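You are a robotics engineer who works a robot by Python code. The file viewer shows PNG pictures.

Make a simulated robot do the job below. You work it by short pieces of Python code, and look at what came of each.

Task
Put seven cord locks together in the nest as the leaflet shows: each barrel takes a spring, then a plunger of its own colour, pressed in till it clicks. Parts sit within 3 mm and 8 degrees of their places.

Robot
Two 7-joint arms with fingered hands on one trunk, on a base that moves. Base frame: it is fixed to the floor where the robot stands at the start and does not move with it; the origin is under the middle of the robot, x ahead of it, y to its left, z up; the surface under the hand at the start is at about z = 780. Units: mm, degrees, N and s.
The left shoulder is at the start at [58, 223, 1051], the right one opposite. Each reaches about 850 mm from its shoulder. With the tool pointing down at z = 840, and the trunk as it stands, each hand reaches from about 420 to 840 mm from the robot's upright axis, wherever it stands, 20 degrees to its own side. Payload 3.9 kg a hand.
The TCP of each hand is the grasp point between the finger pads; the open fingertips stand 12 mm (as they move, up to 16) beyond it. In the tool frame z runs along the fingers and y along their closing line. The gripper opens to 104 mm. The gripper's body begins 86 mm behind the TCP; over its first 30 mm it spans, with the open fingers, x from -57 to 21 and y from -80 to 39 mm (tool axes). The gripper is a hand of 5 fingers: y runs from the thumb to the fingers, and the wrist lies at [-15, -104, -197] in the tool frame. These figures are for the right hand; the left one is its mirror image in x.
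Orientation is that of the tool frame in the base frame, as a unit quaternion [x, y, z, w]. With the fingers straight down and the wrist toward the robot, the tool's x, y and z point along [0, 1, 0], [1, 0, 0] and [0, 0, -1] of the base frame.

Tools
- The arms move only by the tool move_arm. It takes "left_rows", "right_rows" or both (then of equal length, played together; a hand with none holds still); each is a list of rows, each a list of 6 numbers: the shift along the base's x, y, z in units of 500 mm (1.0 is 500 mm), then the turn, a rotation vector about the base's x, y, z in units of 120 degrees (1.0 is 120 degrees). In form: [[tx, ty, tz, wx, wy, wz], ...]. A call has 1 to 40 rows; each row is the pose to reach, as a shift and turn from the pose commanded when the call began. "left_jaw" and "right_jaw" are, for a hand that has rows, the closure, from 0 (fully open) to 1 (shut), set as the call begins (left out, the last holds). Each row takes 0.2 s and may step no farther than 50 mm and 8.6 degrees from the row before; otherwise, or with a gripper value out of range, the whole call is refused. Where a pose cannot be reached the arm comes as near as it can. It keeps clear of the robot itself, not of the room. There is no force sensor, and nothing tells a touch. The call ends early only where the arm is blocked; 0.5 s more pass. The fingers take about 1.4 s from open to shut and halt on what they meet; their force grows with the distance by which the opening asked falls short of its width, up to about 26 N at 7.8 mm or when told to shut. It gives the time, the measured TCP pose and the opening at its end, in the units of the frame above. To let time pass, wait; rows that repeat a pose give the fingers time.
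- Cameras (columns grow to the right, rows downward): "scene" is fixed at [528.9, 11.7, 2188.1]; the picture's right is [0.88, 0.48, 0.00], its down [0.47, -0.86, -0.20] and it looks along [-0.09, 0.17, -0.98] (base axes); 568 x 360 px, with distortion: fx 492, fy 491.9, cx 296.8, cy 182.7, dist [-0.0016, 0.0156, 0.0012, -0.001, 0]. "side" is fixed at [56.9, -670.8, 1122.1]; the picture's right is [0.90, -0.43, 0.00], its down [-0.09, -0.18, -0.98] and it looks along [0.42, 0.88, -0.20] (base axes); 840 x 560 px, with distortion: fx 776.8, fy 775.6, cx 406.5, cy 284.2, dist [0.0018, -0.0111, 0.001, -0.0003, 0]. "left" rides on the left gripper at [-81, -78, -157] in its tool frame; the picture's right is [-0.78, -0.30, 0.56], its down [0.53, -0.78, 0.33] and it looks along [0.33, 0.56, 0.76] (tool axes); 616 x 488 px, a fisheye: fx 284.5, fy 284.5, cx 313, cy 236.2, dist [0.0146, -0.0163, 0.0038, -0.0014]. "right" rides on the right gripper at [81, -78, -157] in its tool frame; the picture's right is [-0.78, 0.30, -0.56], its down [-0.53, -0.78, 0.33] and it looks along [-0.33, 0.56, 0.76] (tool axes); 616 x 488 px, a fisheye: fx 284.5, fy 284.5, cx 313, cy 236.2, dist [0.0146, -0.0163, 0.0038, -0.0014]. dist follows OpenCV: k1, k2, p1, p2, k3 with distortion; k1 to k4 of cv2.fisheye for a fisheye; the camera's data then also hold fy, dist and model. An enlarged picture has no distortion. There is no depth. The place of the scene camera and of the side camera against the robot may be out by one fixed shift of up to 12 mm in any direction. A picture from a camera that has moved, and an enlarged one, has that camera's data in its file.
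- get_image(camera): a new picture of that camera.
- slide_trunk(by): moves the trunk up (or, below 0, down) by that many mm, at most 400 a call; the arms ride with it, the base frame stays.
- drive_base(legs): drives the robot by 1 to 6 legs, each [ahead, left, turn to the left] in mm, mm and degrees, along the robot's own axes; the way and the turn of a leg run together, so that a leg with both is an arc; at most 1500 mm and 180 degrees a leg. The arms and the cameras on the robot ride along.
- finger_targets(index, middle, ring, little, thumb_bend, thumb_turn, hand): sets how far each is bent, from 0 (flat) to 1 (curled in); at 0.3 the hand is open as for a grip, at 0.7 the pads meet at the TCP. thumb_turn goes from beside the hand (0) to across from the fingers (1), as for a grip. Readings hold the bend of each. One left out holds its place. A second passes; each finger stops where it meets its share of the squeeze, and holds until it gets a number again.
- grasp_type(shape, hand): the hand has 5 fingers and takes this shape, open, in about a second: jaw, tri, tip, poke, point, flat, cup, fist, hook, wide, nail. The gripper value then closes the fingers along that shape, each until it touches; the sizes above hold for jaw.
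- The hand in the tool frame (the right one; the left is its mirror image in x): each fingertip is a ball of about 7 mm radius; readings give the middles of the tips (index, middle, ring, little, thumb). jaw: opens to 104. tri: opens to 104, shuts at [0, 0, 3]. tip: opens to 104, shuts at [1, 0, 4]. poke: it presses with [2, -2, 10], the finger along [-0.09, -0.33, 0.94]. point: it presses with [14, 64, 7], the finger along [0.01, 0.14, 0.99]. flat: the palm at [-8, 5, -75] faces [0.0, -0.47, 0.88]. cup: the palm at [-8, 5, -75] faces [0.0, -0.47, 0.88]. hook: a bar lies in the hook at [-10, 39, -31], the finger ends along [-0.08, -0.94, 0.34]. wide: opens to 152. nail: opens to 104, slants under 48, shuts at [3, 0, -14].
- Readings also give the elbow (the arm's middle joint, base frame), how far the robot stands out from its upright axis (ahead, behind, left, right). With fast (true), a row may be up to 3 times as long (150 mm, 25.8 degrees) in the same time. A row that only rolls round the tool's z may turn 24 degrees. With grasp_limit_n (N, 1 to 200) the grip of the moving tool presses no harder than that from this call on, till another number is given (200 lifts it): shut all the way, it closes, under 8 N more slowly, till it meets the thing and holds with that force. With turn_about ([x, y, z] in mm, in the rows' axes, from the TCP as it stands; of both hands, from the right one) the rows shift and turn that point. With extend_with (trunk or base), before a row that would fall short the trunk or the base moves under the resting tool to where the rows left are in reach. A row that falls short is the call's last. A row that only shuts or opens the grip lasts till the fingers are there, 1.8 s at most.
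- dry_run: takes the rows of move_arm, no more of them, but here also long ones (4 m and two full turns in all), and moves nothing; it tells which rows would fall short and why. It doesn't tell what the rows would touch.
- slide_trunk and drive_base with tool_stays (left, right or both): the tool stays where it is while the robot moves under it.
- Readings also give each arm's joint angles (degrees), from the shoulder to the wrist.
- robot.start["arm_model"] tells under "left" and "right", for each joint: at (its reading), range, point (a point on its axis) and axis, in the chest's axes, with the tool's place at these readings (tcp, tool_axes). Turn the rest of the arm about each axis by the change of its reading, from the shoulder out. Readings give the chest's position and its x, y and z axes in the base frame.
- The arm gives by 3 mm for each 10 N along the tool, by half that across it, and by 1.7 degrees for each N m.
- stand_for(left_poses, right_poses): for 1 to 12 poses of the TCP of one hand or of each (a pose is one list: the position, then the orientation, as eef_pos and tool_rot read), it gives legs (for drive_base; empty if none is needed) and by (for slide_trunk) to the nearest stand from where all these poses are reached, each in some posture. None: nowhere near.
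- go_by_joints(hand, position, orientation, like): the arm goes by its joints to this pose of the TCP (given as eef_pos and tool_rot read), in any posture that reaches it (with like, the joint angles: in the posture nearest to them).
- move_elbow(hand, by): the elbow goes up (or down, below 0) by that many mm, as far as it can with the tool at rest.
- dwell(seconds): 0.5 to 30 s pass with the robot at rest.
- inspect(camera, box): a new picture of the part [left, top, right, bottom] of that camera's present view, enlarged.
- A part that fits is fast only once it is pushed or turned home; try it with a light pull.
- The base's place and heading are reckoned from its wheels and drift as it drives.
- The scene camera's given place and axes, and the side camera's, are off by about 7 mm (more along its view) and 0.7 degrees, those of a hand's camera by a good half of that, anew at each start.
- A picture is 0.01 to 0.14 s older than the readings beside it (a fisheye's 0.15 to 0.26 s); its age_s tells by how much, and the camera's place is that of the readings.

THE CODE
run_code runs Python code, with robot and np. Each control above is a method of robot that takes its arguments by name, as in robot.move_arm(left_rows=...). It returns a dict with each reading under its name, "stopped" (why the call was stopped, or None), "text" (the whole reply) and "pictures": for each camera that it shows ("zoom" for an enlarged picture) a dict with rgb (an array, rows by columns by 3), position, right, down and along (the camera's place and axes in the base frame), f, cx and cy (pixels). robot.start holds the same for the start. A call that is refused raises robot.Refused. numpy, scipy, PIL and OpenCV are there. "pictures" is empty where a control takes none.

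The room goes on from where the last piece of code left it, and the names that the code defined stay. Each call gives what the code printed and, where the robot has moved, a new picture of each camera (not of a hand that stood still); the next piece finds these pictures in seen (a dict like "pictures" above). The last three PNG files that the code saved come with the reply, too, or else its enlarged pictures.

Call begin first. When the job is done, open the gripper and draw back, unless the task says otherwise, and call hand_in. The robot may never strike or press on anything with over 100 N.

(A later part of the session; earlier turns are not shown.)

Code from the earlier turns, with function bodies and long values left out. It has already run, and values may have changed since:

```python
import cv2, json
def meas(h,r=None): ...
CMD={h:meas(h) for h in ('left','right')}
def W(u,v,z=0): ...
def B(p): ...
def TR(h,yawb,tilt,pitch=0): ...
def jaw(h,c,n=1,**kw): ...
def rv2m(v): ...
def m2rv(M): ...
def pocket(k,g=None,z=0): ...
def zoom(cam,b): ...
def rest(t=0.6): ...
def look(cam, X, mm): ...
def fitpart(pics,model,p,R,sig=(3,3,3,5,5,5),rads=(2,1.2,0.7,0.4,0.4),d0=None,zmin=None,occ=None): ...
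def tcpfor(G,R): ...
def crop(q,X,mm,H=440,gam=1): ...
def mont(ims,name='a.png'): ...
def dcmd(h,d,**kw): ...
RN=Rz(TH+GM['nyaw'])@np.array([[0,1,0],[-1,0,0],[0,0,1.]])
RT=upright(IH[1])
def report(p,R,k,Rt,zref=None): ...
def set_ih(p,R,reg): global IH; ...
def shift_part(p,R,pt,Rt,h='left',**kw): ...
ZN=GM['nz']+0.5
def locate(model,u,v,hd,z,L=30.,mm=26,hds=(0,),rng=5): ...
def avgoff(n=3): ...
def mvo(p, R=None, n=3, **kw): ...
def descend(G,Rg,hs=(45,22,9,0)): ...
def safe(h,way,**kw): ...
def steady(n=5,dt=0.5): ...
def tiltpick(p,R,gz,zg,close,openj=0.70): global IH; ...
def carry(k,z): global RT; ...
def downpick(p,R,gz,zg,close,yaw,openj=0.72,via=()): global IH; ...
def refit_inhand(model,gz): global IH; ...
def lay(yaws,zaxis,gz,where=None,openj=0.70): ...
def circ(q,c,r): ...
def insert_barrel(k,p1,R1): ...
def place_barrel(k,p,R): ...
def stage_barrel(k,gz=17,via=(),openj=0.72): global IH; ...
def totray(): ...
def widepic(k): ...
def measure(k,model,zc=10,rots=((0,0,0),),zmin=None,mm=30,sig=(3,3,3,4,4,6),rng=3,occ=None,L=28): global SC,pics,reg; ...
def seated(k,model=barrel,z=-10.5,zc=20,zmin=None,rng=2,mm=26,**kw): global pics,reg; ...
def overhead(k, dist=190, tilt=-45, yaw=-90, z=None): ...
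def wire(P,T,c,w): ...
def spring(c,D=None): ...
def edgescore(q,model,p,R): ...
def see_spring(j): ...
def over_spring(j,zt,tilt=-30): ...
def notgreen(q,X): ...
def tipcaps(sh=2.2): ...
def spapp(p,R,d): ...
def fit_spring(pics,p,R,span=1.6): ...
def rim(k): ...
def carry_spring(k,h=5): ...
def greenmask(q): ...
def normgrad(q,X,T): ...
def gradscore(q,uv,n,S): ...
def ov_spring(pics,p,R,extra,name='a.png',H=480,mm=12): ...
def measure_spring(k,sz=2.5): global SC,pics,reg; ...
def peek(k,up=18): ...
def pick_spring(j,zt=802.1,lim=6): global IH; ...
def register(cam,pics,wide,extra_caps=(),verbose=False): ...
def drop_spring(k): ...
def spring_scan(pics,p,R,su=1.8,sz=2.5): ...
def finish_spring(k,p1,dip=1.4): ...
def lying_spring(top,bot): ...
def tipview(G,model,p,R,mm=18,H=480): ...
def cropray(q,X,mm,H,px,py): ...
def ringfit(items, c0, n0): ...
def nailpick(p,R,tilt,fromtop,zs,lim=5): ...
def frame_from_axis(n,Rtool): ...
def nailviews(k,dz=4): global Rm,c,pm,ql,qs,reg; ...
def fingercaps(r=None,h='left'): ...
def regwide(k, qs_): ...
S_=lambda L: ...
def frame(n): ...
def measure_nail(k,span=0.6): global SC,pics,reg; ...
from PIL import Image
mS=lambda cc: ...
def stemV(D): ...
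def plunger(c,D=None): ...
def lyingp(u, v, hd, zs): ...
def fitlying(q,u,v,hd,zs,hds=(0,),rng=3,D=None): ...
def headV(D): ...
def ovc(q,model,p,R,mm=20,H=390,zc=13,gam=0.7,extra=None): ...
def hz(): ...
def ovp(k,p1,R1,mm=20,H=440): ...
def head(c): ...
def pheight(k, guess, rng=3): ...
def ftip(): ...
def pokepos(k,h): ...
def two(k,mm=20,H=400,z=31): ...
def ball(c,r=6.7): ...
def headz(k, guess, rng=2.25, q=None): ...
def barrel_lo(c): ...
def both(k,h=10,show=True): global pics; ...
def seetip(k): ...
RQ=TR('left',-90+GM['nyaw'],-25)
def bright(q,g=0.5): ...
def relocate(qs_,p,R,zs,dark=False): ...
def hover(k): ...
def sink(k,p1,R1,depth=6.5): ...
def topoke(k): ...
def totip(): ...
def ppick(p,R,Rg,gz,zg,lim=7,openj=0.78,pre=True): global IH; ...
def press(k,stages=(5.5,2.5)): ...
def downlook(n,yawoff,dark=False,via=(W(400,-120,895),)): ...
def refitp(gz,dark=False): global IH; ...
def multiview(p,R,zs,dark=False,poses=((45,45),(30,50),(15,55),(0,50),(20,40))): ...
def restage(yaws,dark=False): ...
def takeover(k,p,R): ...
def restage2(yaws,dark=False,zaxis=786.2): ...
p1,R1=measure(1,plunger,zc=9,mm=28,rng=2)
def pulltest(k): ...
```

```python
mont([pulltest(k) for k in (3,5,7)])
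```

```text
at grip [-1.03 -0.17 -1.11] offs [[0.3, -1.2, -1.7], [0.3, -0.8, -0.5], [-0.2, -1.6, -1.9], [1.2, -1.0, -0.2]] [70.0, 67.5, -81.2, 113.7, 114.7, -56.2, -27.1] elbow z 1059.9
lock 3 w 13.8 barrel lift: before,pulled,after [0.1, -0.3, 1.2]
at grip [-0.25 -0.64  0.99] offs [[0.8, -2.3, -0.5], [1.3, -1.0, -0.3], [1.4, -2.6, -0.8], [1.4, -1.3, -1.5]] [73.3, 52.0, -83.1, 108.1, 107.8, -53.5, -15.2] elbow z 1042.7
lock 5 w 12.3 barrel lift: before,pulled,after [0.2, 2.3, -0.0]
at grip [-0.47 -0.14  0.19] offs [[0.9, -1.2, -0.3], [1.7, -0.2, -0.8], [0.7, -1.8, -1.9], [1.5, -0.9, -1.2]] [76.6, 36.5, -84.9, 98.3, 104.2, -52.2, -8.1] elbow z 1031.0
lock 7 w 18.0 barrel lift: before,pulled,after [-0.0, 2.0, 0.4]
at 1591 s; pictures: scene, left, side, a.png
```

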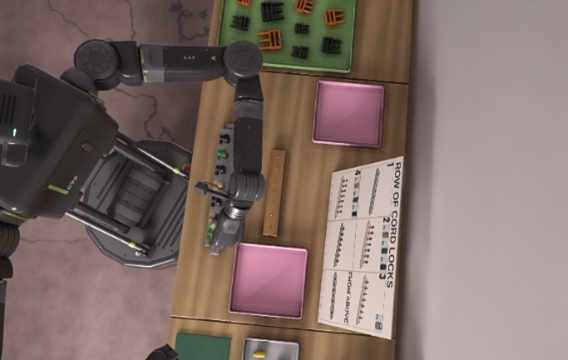

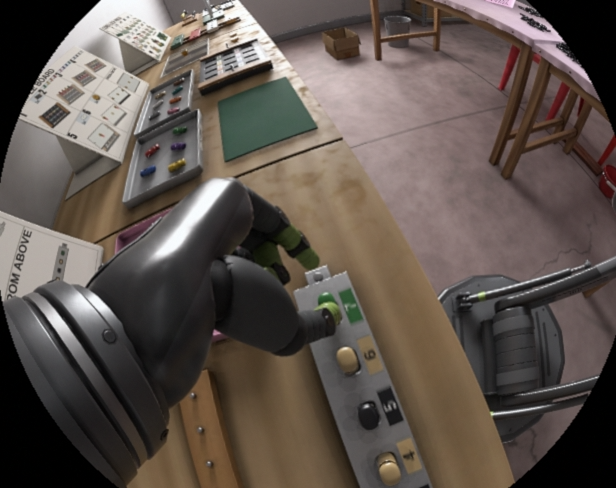

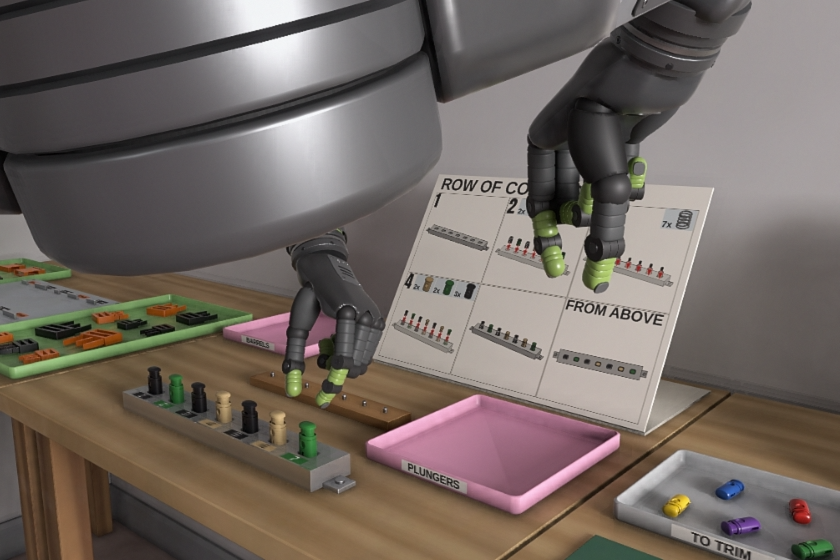

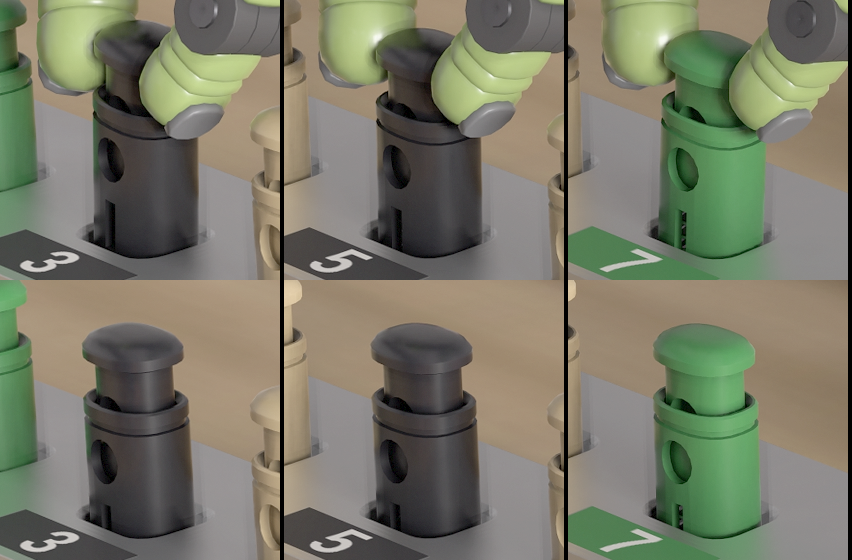

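```python
dcmd('left',[0,0,20]);out=[]
for k in range(7,0,-1):
    safe('left',[(pocket(k,z=78)+W(25,-5,0),TR('left',-90,0))],step=35);rest(0.7)
    h,im=both(k,11.7,show=False);out.append(cv2.resize(im[1][:,90:390],(210,336),interpolation=cv2.INTER_AREA))
mont(out[::-1])
```

```text
lock 7 barrel foot [ -0.23   0.19 -10.55] rot [-0.2  0.2 -0.1] sc 0.60 | head above rim 11.76 [ 0.04 -0.01] rel rot [ 0.  -0.1  0. ] sc 0.68
lock 6 barrel foot [  0.34   0.27 -10.42] rot [-0.1 -0.4 -1.8] sc 0.62 | head above rim 11.63 [0.04 0.14] rel rot [-0.4  0.6 -0.2] sc 0.66
lock 5 barrel foot [  0.12  -0.2  -10.66] rot [-1.2  0.5 -1.9] sc 0.64 | head above rim 11.83 [ 0.33 -0.27] rel rot [ 0.6 -0.6  1.2] sc 0.69
lock 4 barrel foot [  0.18   0.16 -10.37] rot [-0.4 -0.4  0.2] sc 0.65 | head above rim 11.74 [0.13 0.13] rel rot [ 0.2  0.5 -0.5] sc 0.68
lock 3 barrel foot [ -0.31   0.08 -10.45] rot [-0.7  0.   0. ] sc 0.62 | head above rim 11.78 [0.18 0.1 ] rel rot [ 0.   0.5 -0. ] sc 0.56
lock 2 barrel foot [ -0.38  -0.73 -10.64] rot [-1.4  0.3 -1.8] sc 0.69 | head above rim 11.79 [ 0.21 -0.09] rel rot [ 0.3 -0.   0.8] sc 0.69
lock 1 barrel foot [ -0.1    0.3  -10.55] rot [-0.1 -0.3 -2.3] sc 0.61 | head above rim 11.94 [0.06 0.26] rel rot [-0.6  1.5  0.6] sc 0.60
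at 1602 s; pictures: scene, left, side, a.png
```

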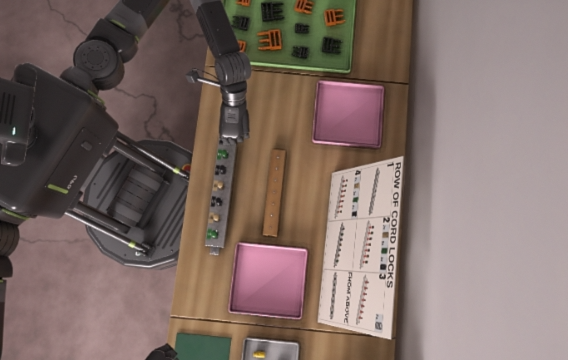

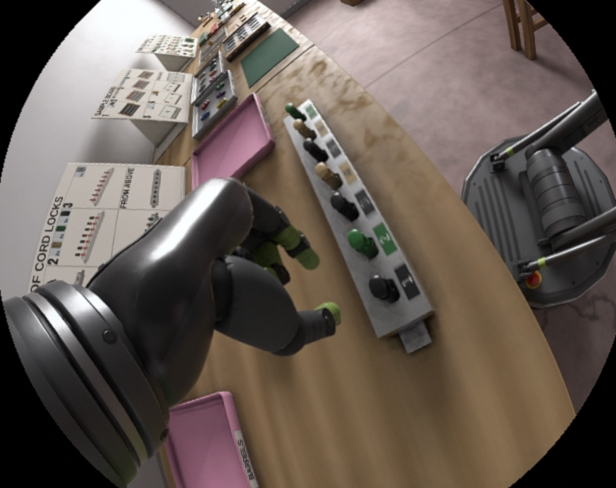

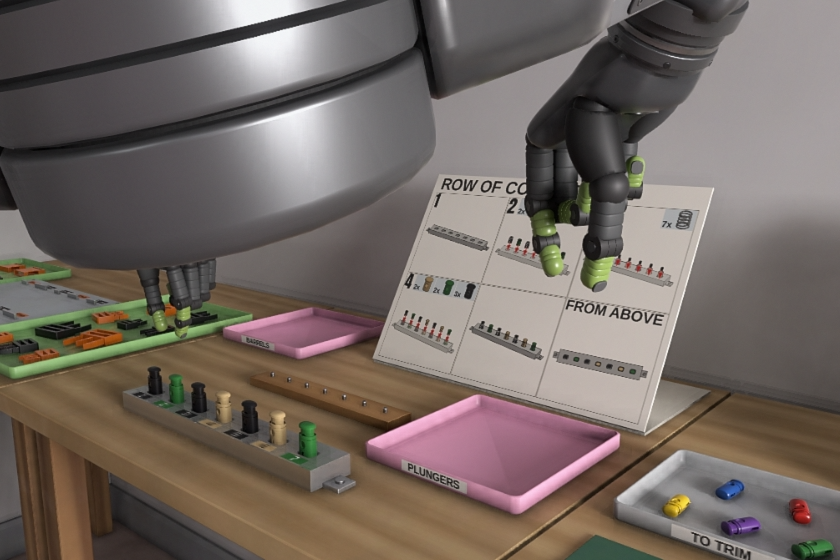

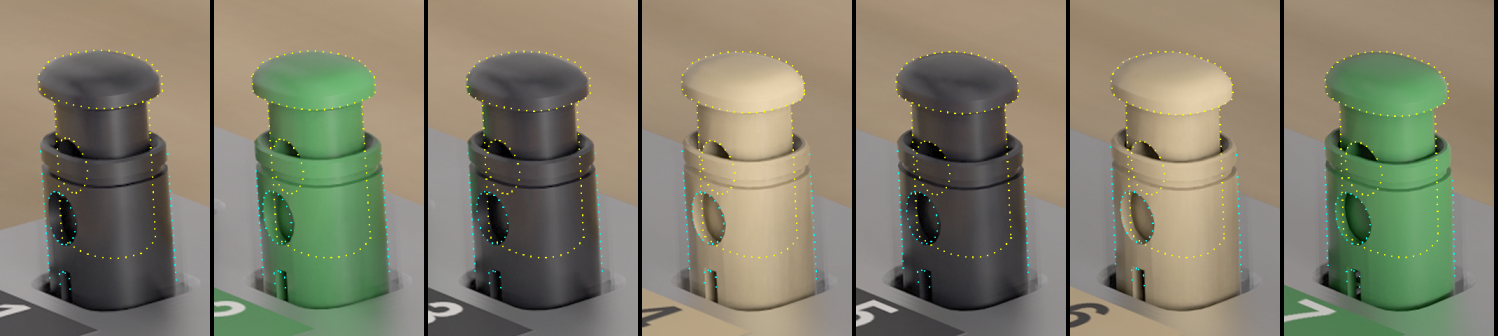

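```python
safe('left',[(CMD['left'][0]+[0,0,60],None),(W(330,290,1000),TR('left',-70,0))],step=35)
jaw('left',0.0,grasp_limit_n=200);jaw('right',0.0);r=rest(2)
print(B(meas('left')[0]),B(meas('right')[0]),r['left_width'],r['right_width'])
now=robot.get_image(camera='scene')['pictures']['scene']['rgb'];st=robot.start['pictures']['scene']['rgb']
Image.fromarray(np.hstack([cv2.resize(x[:,150:430],None,fx=2.4,fy=2.4,interpolation=cv2.INTER_CUBIC) for x in (st,now)])).save('a.png')
Image.fromarray(zoom('side',[115,345,365,500])['rgb']).save('b.png')
```

```text
[ 329.67  289.14 1001.7 ] [ 229.57 -398.74 1030.8 ] 98.3 90.9
at 1616 s; pictures: scene, right, left, side, a.png, b.png
```

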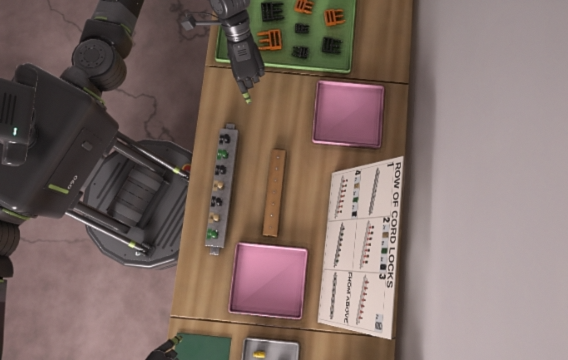

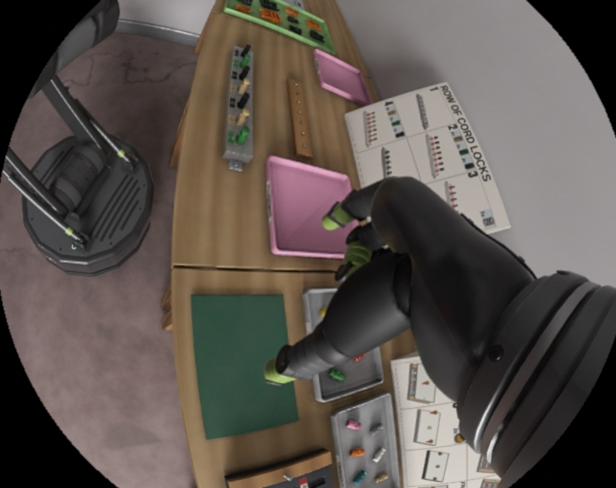

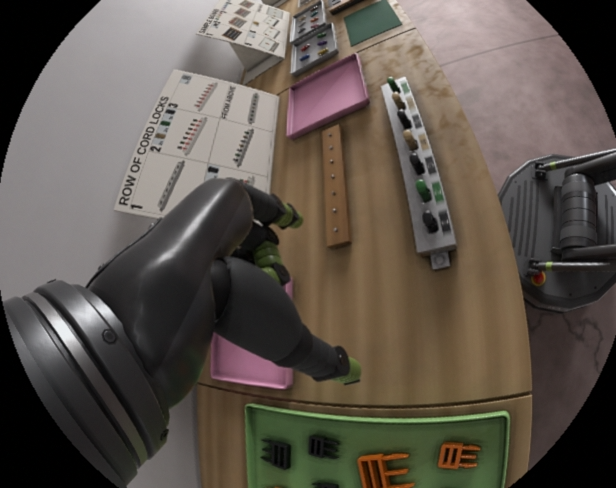

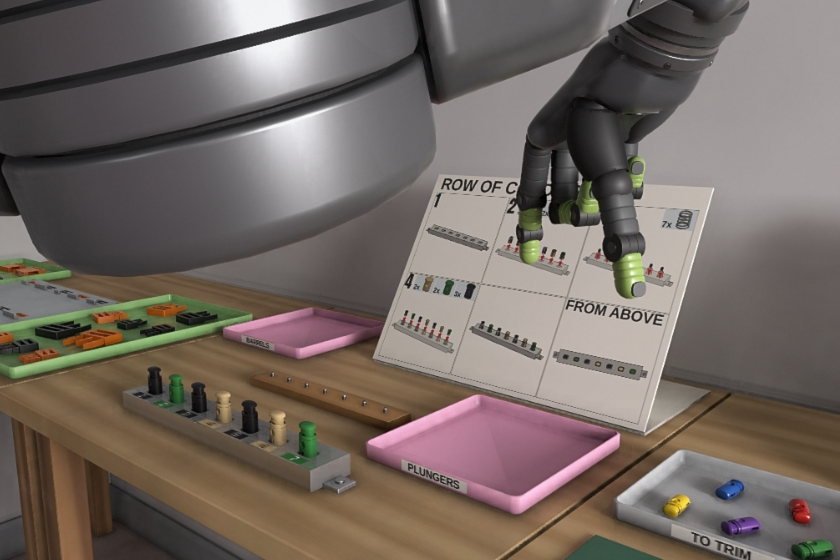

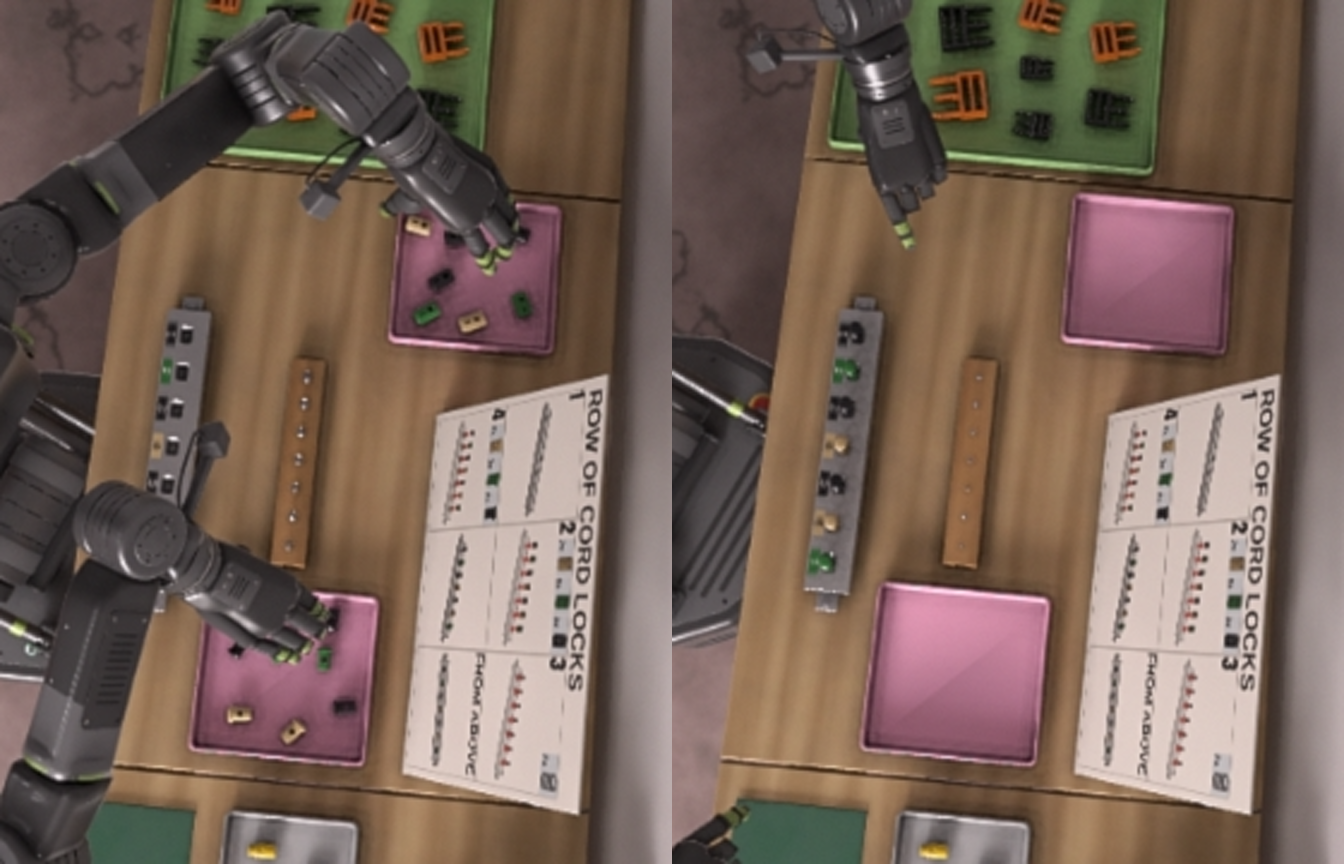

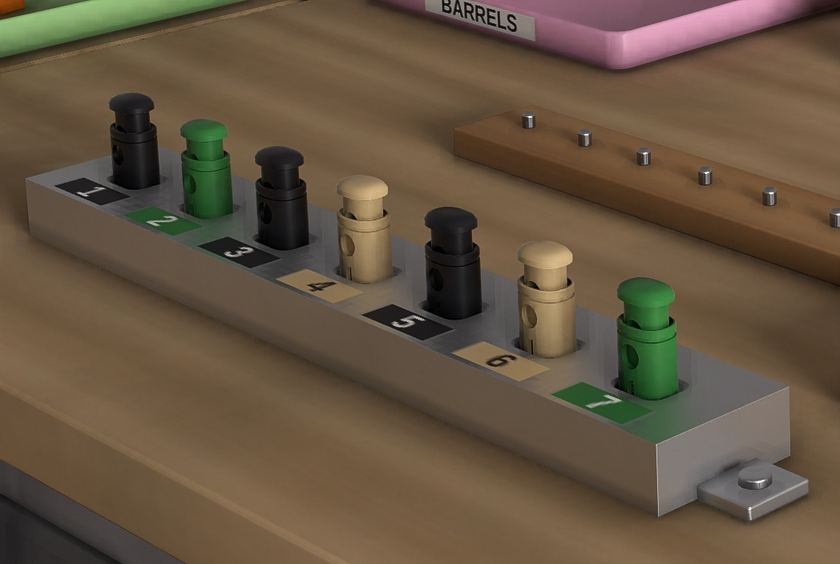

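Request:
hand_in()

```text
Handed in.
```

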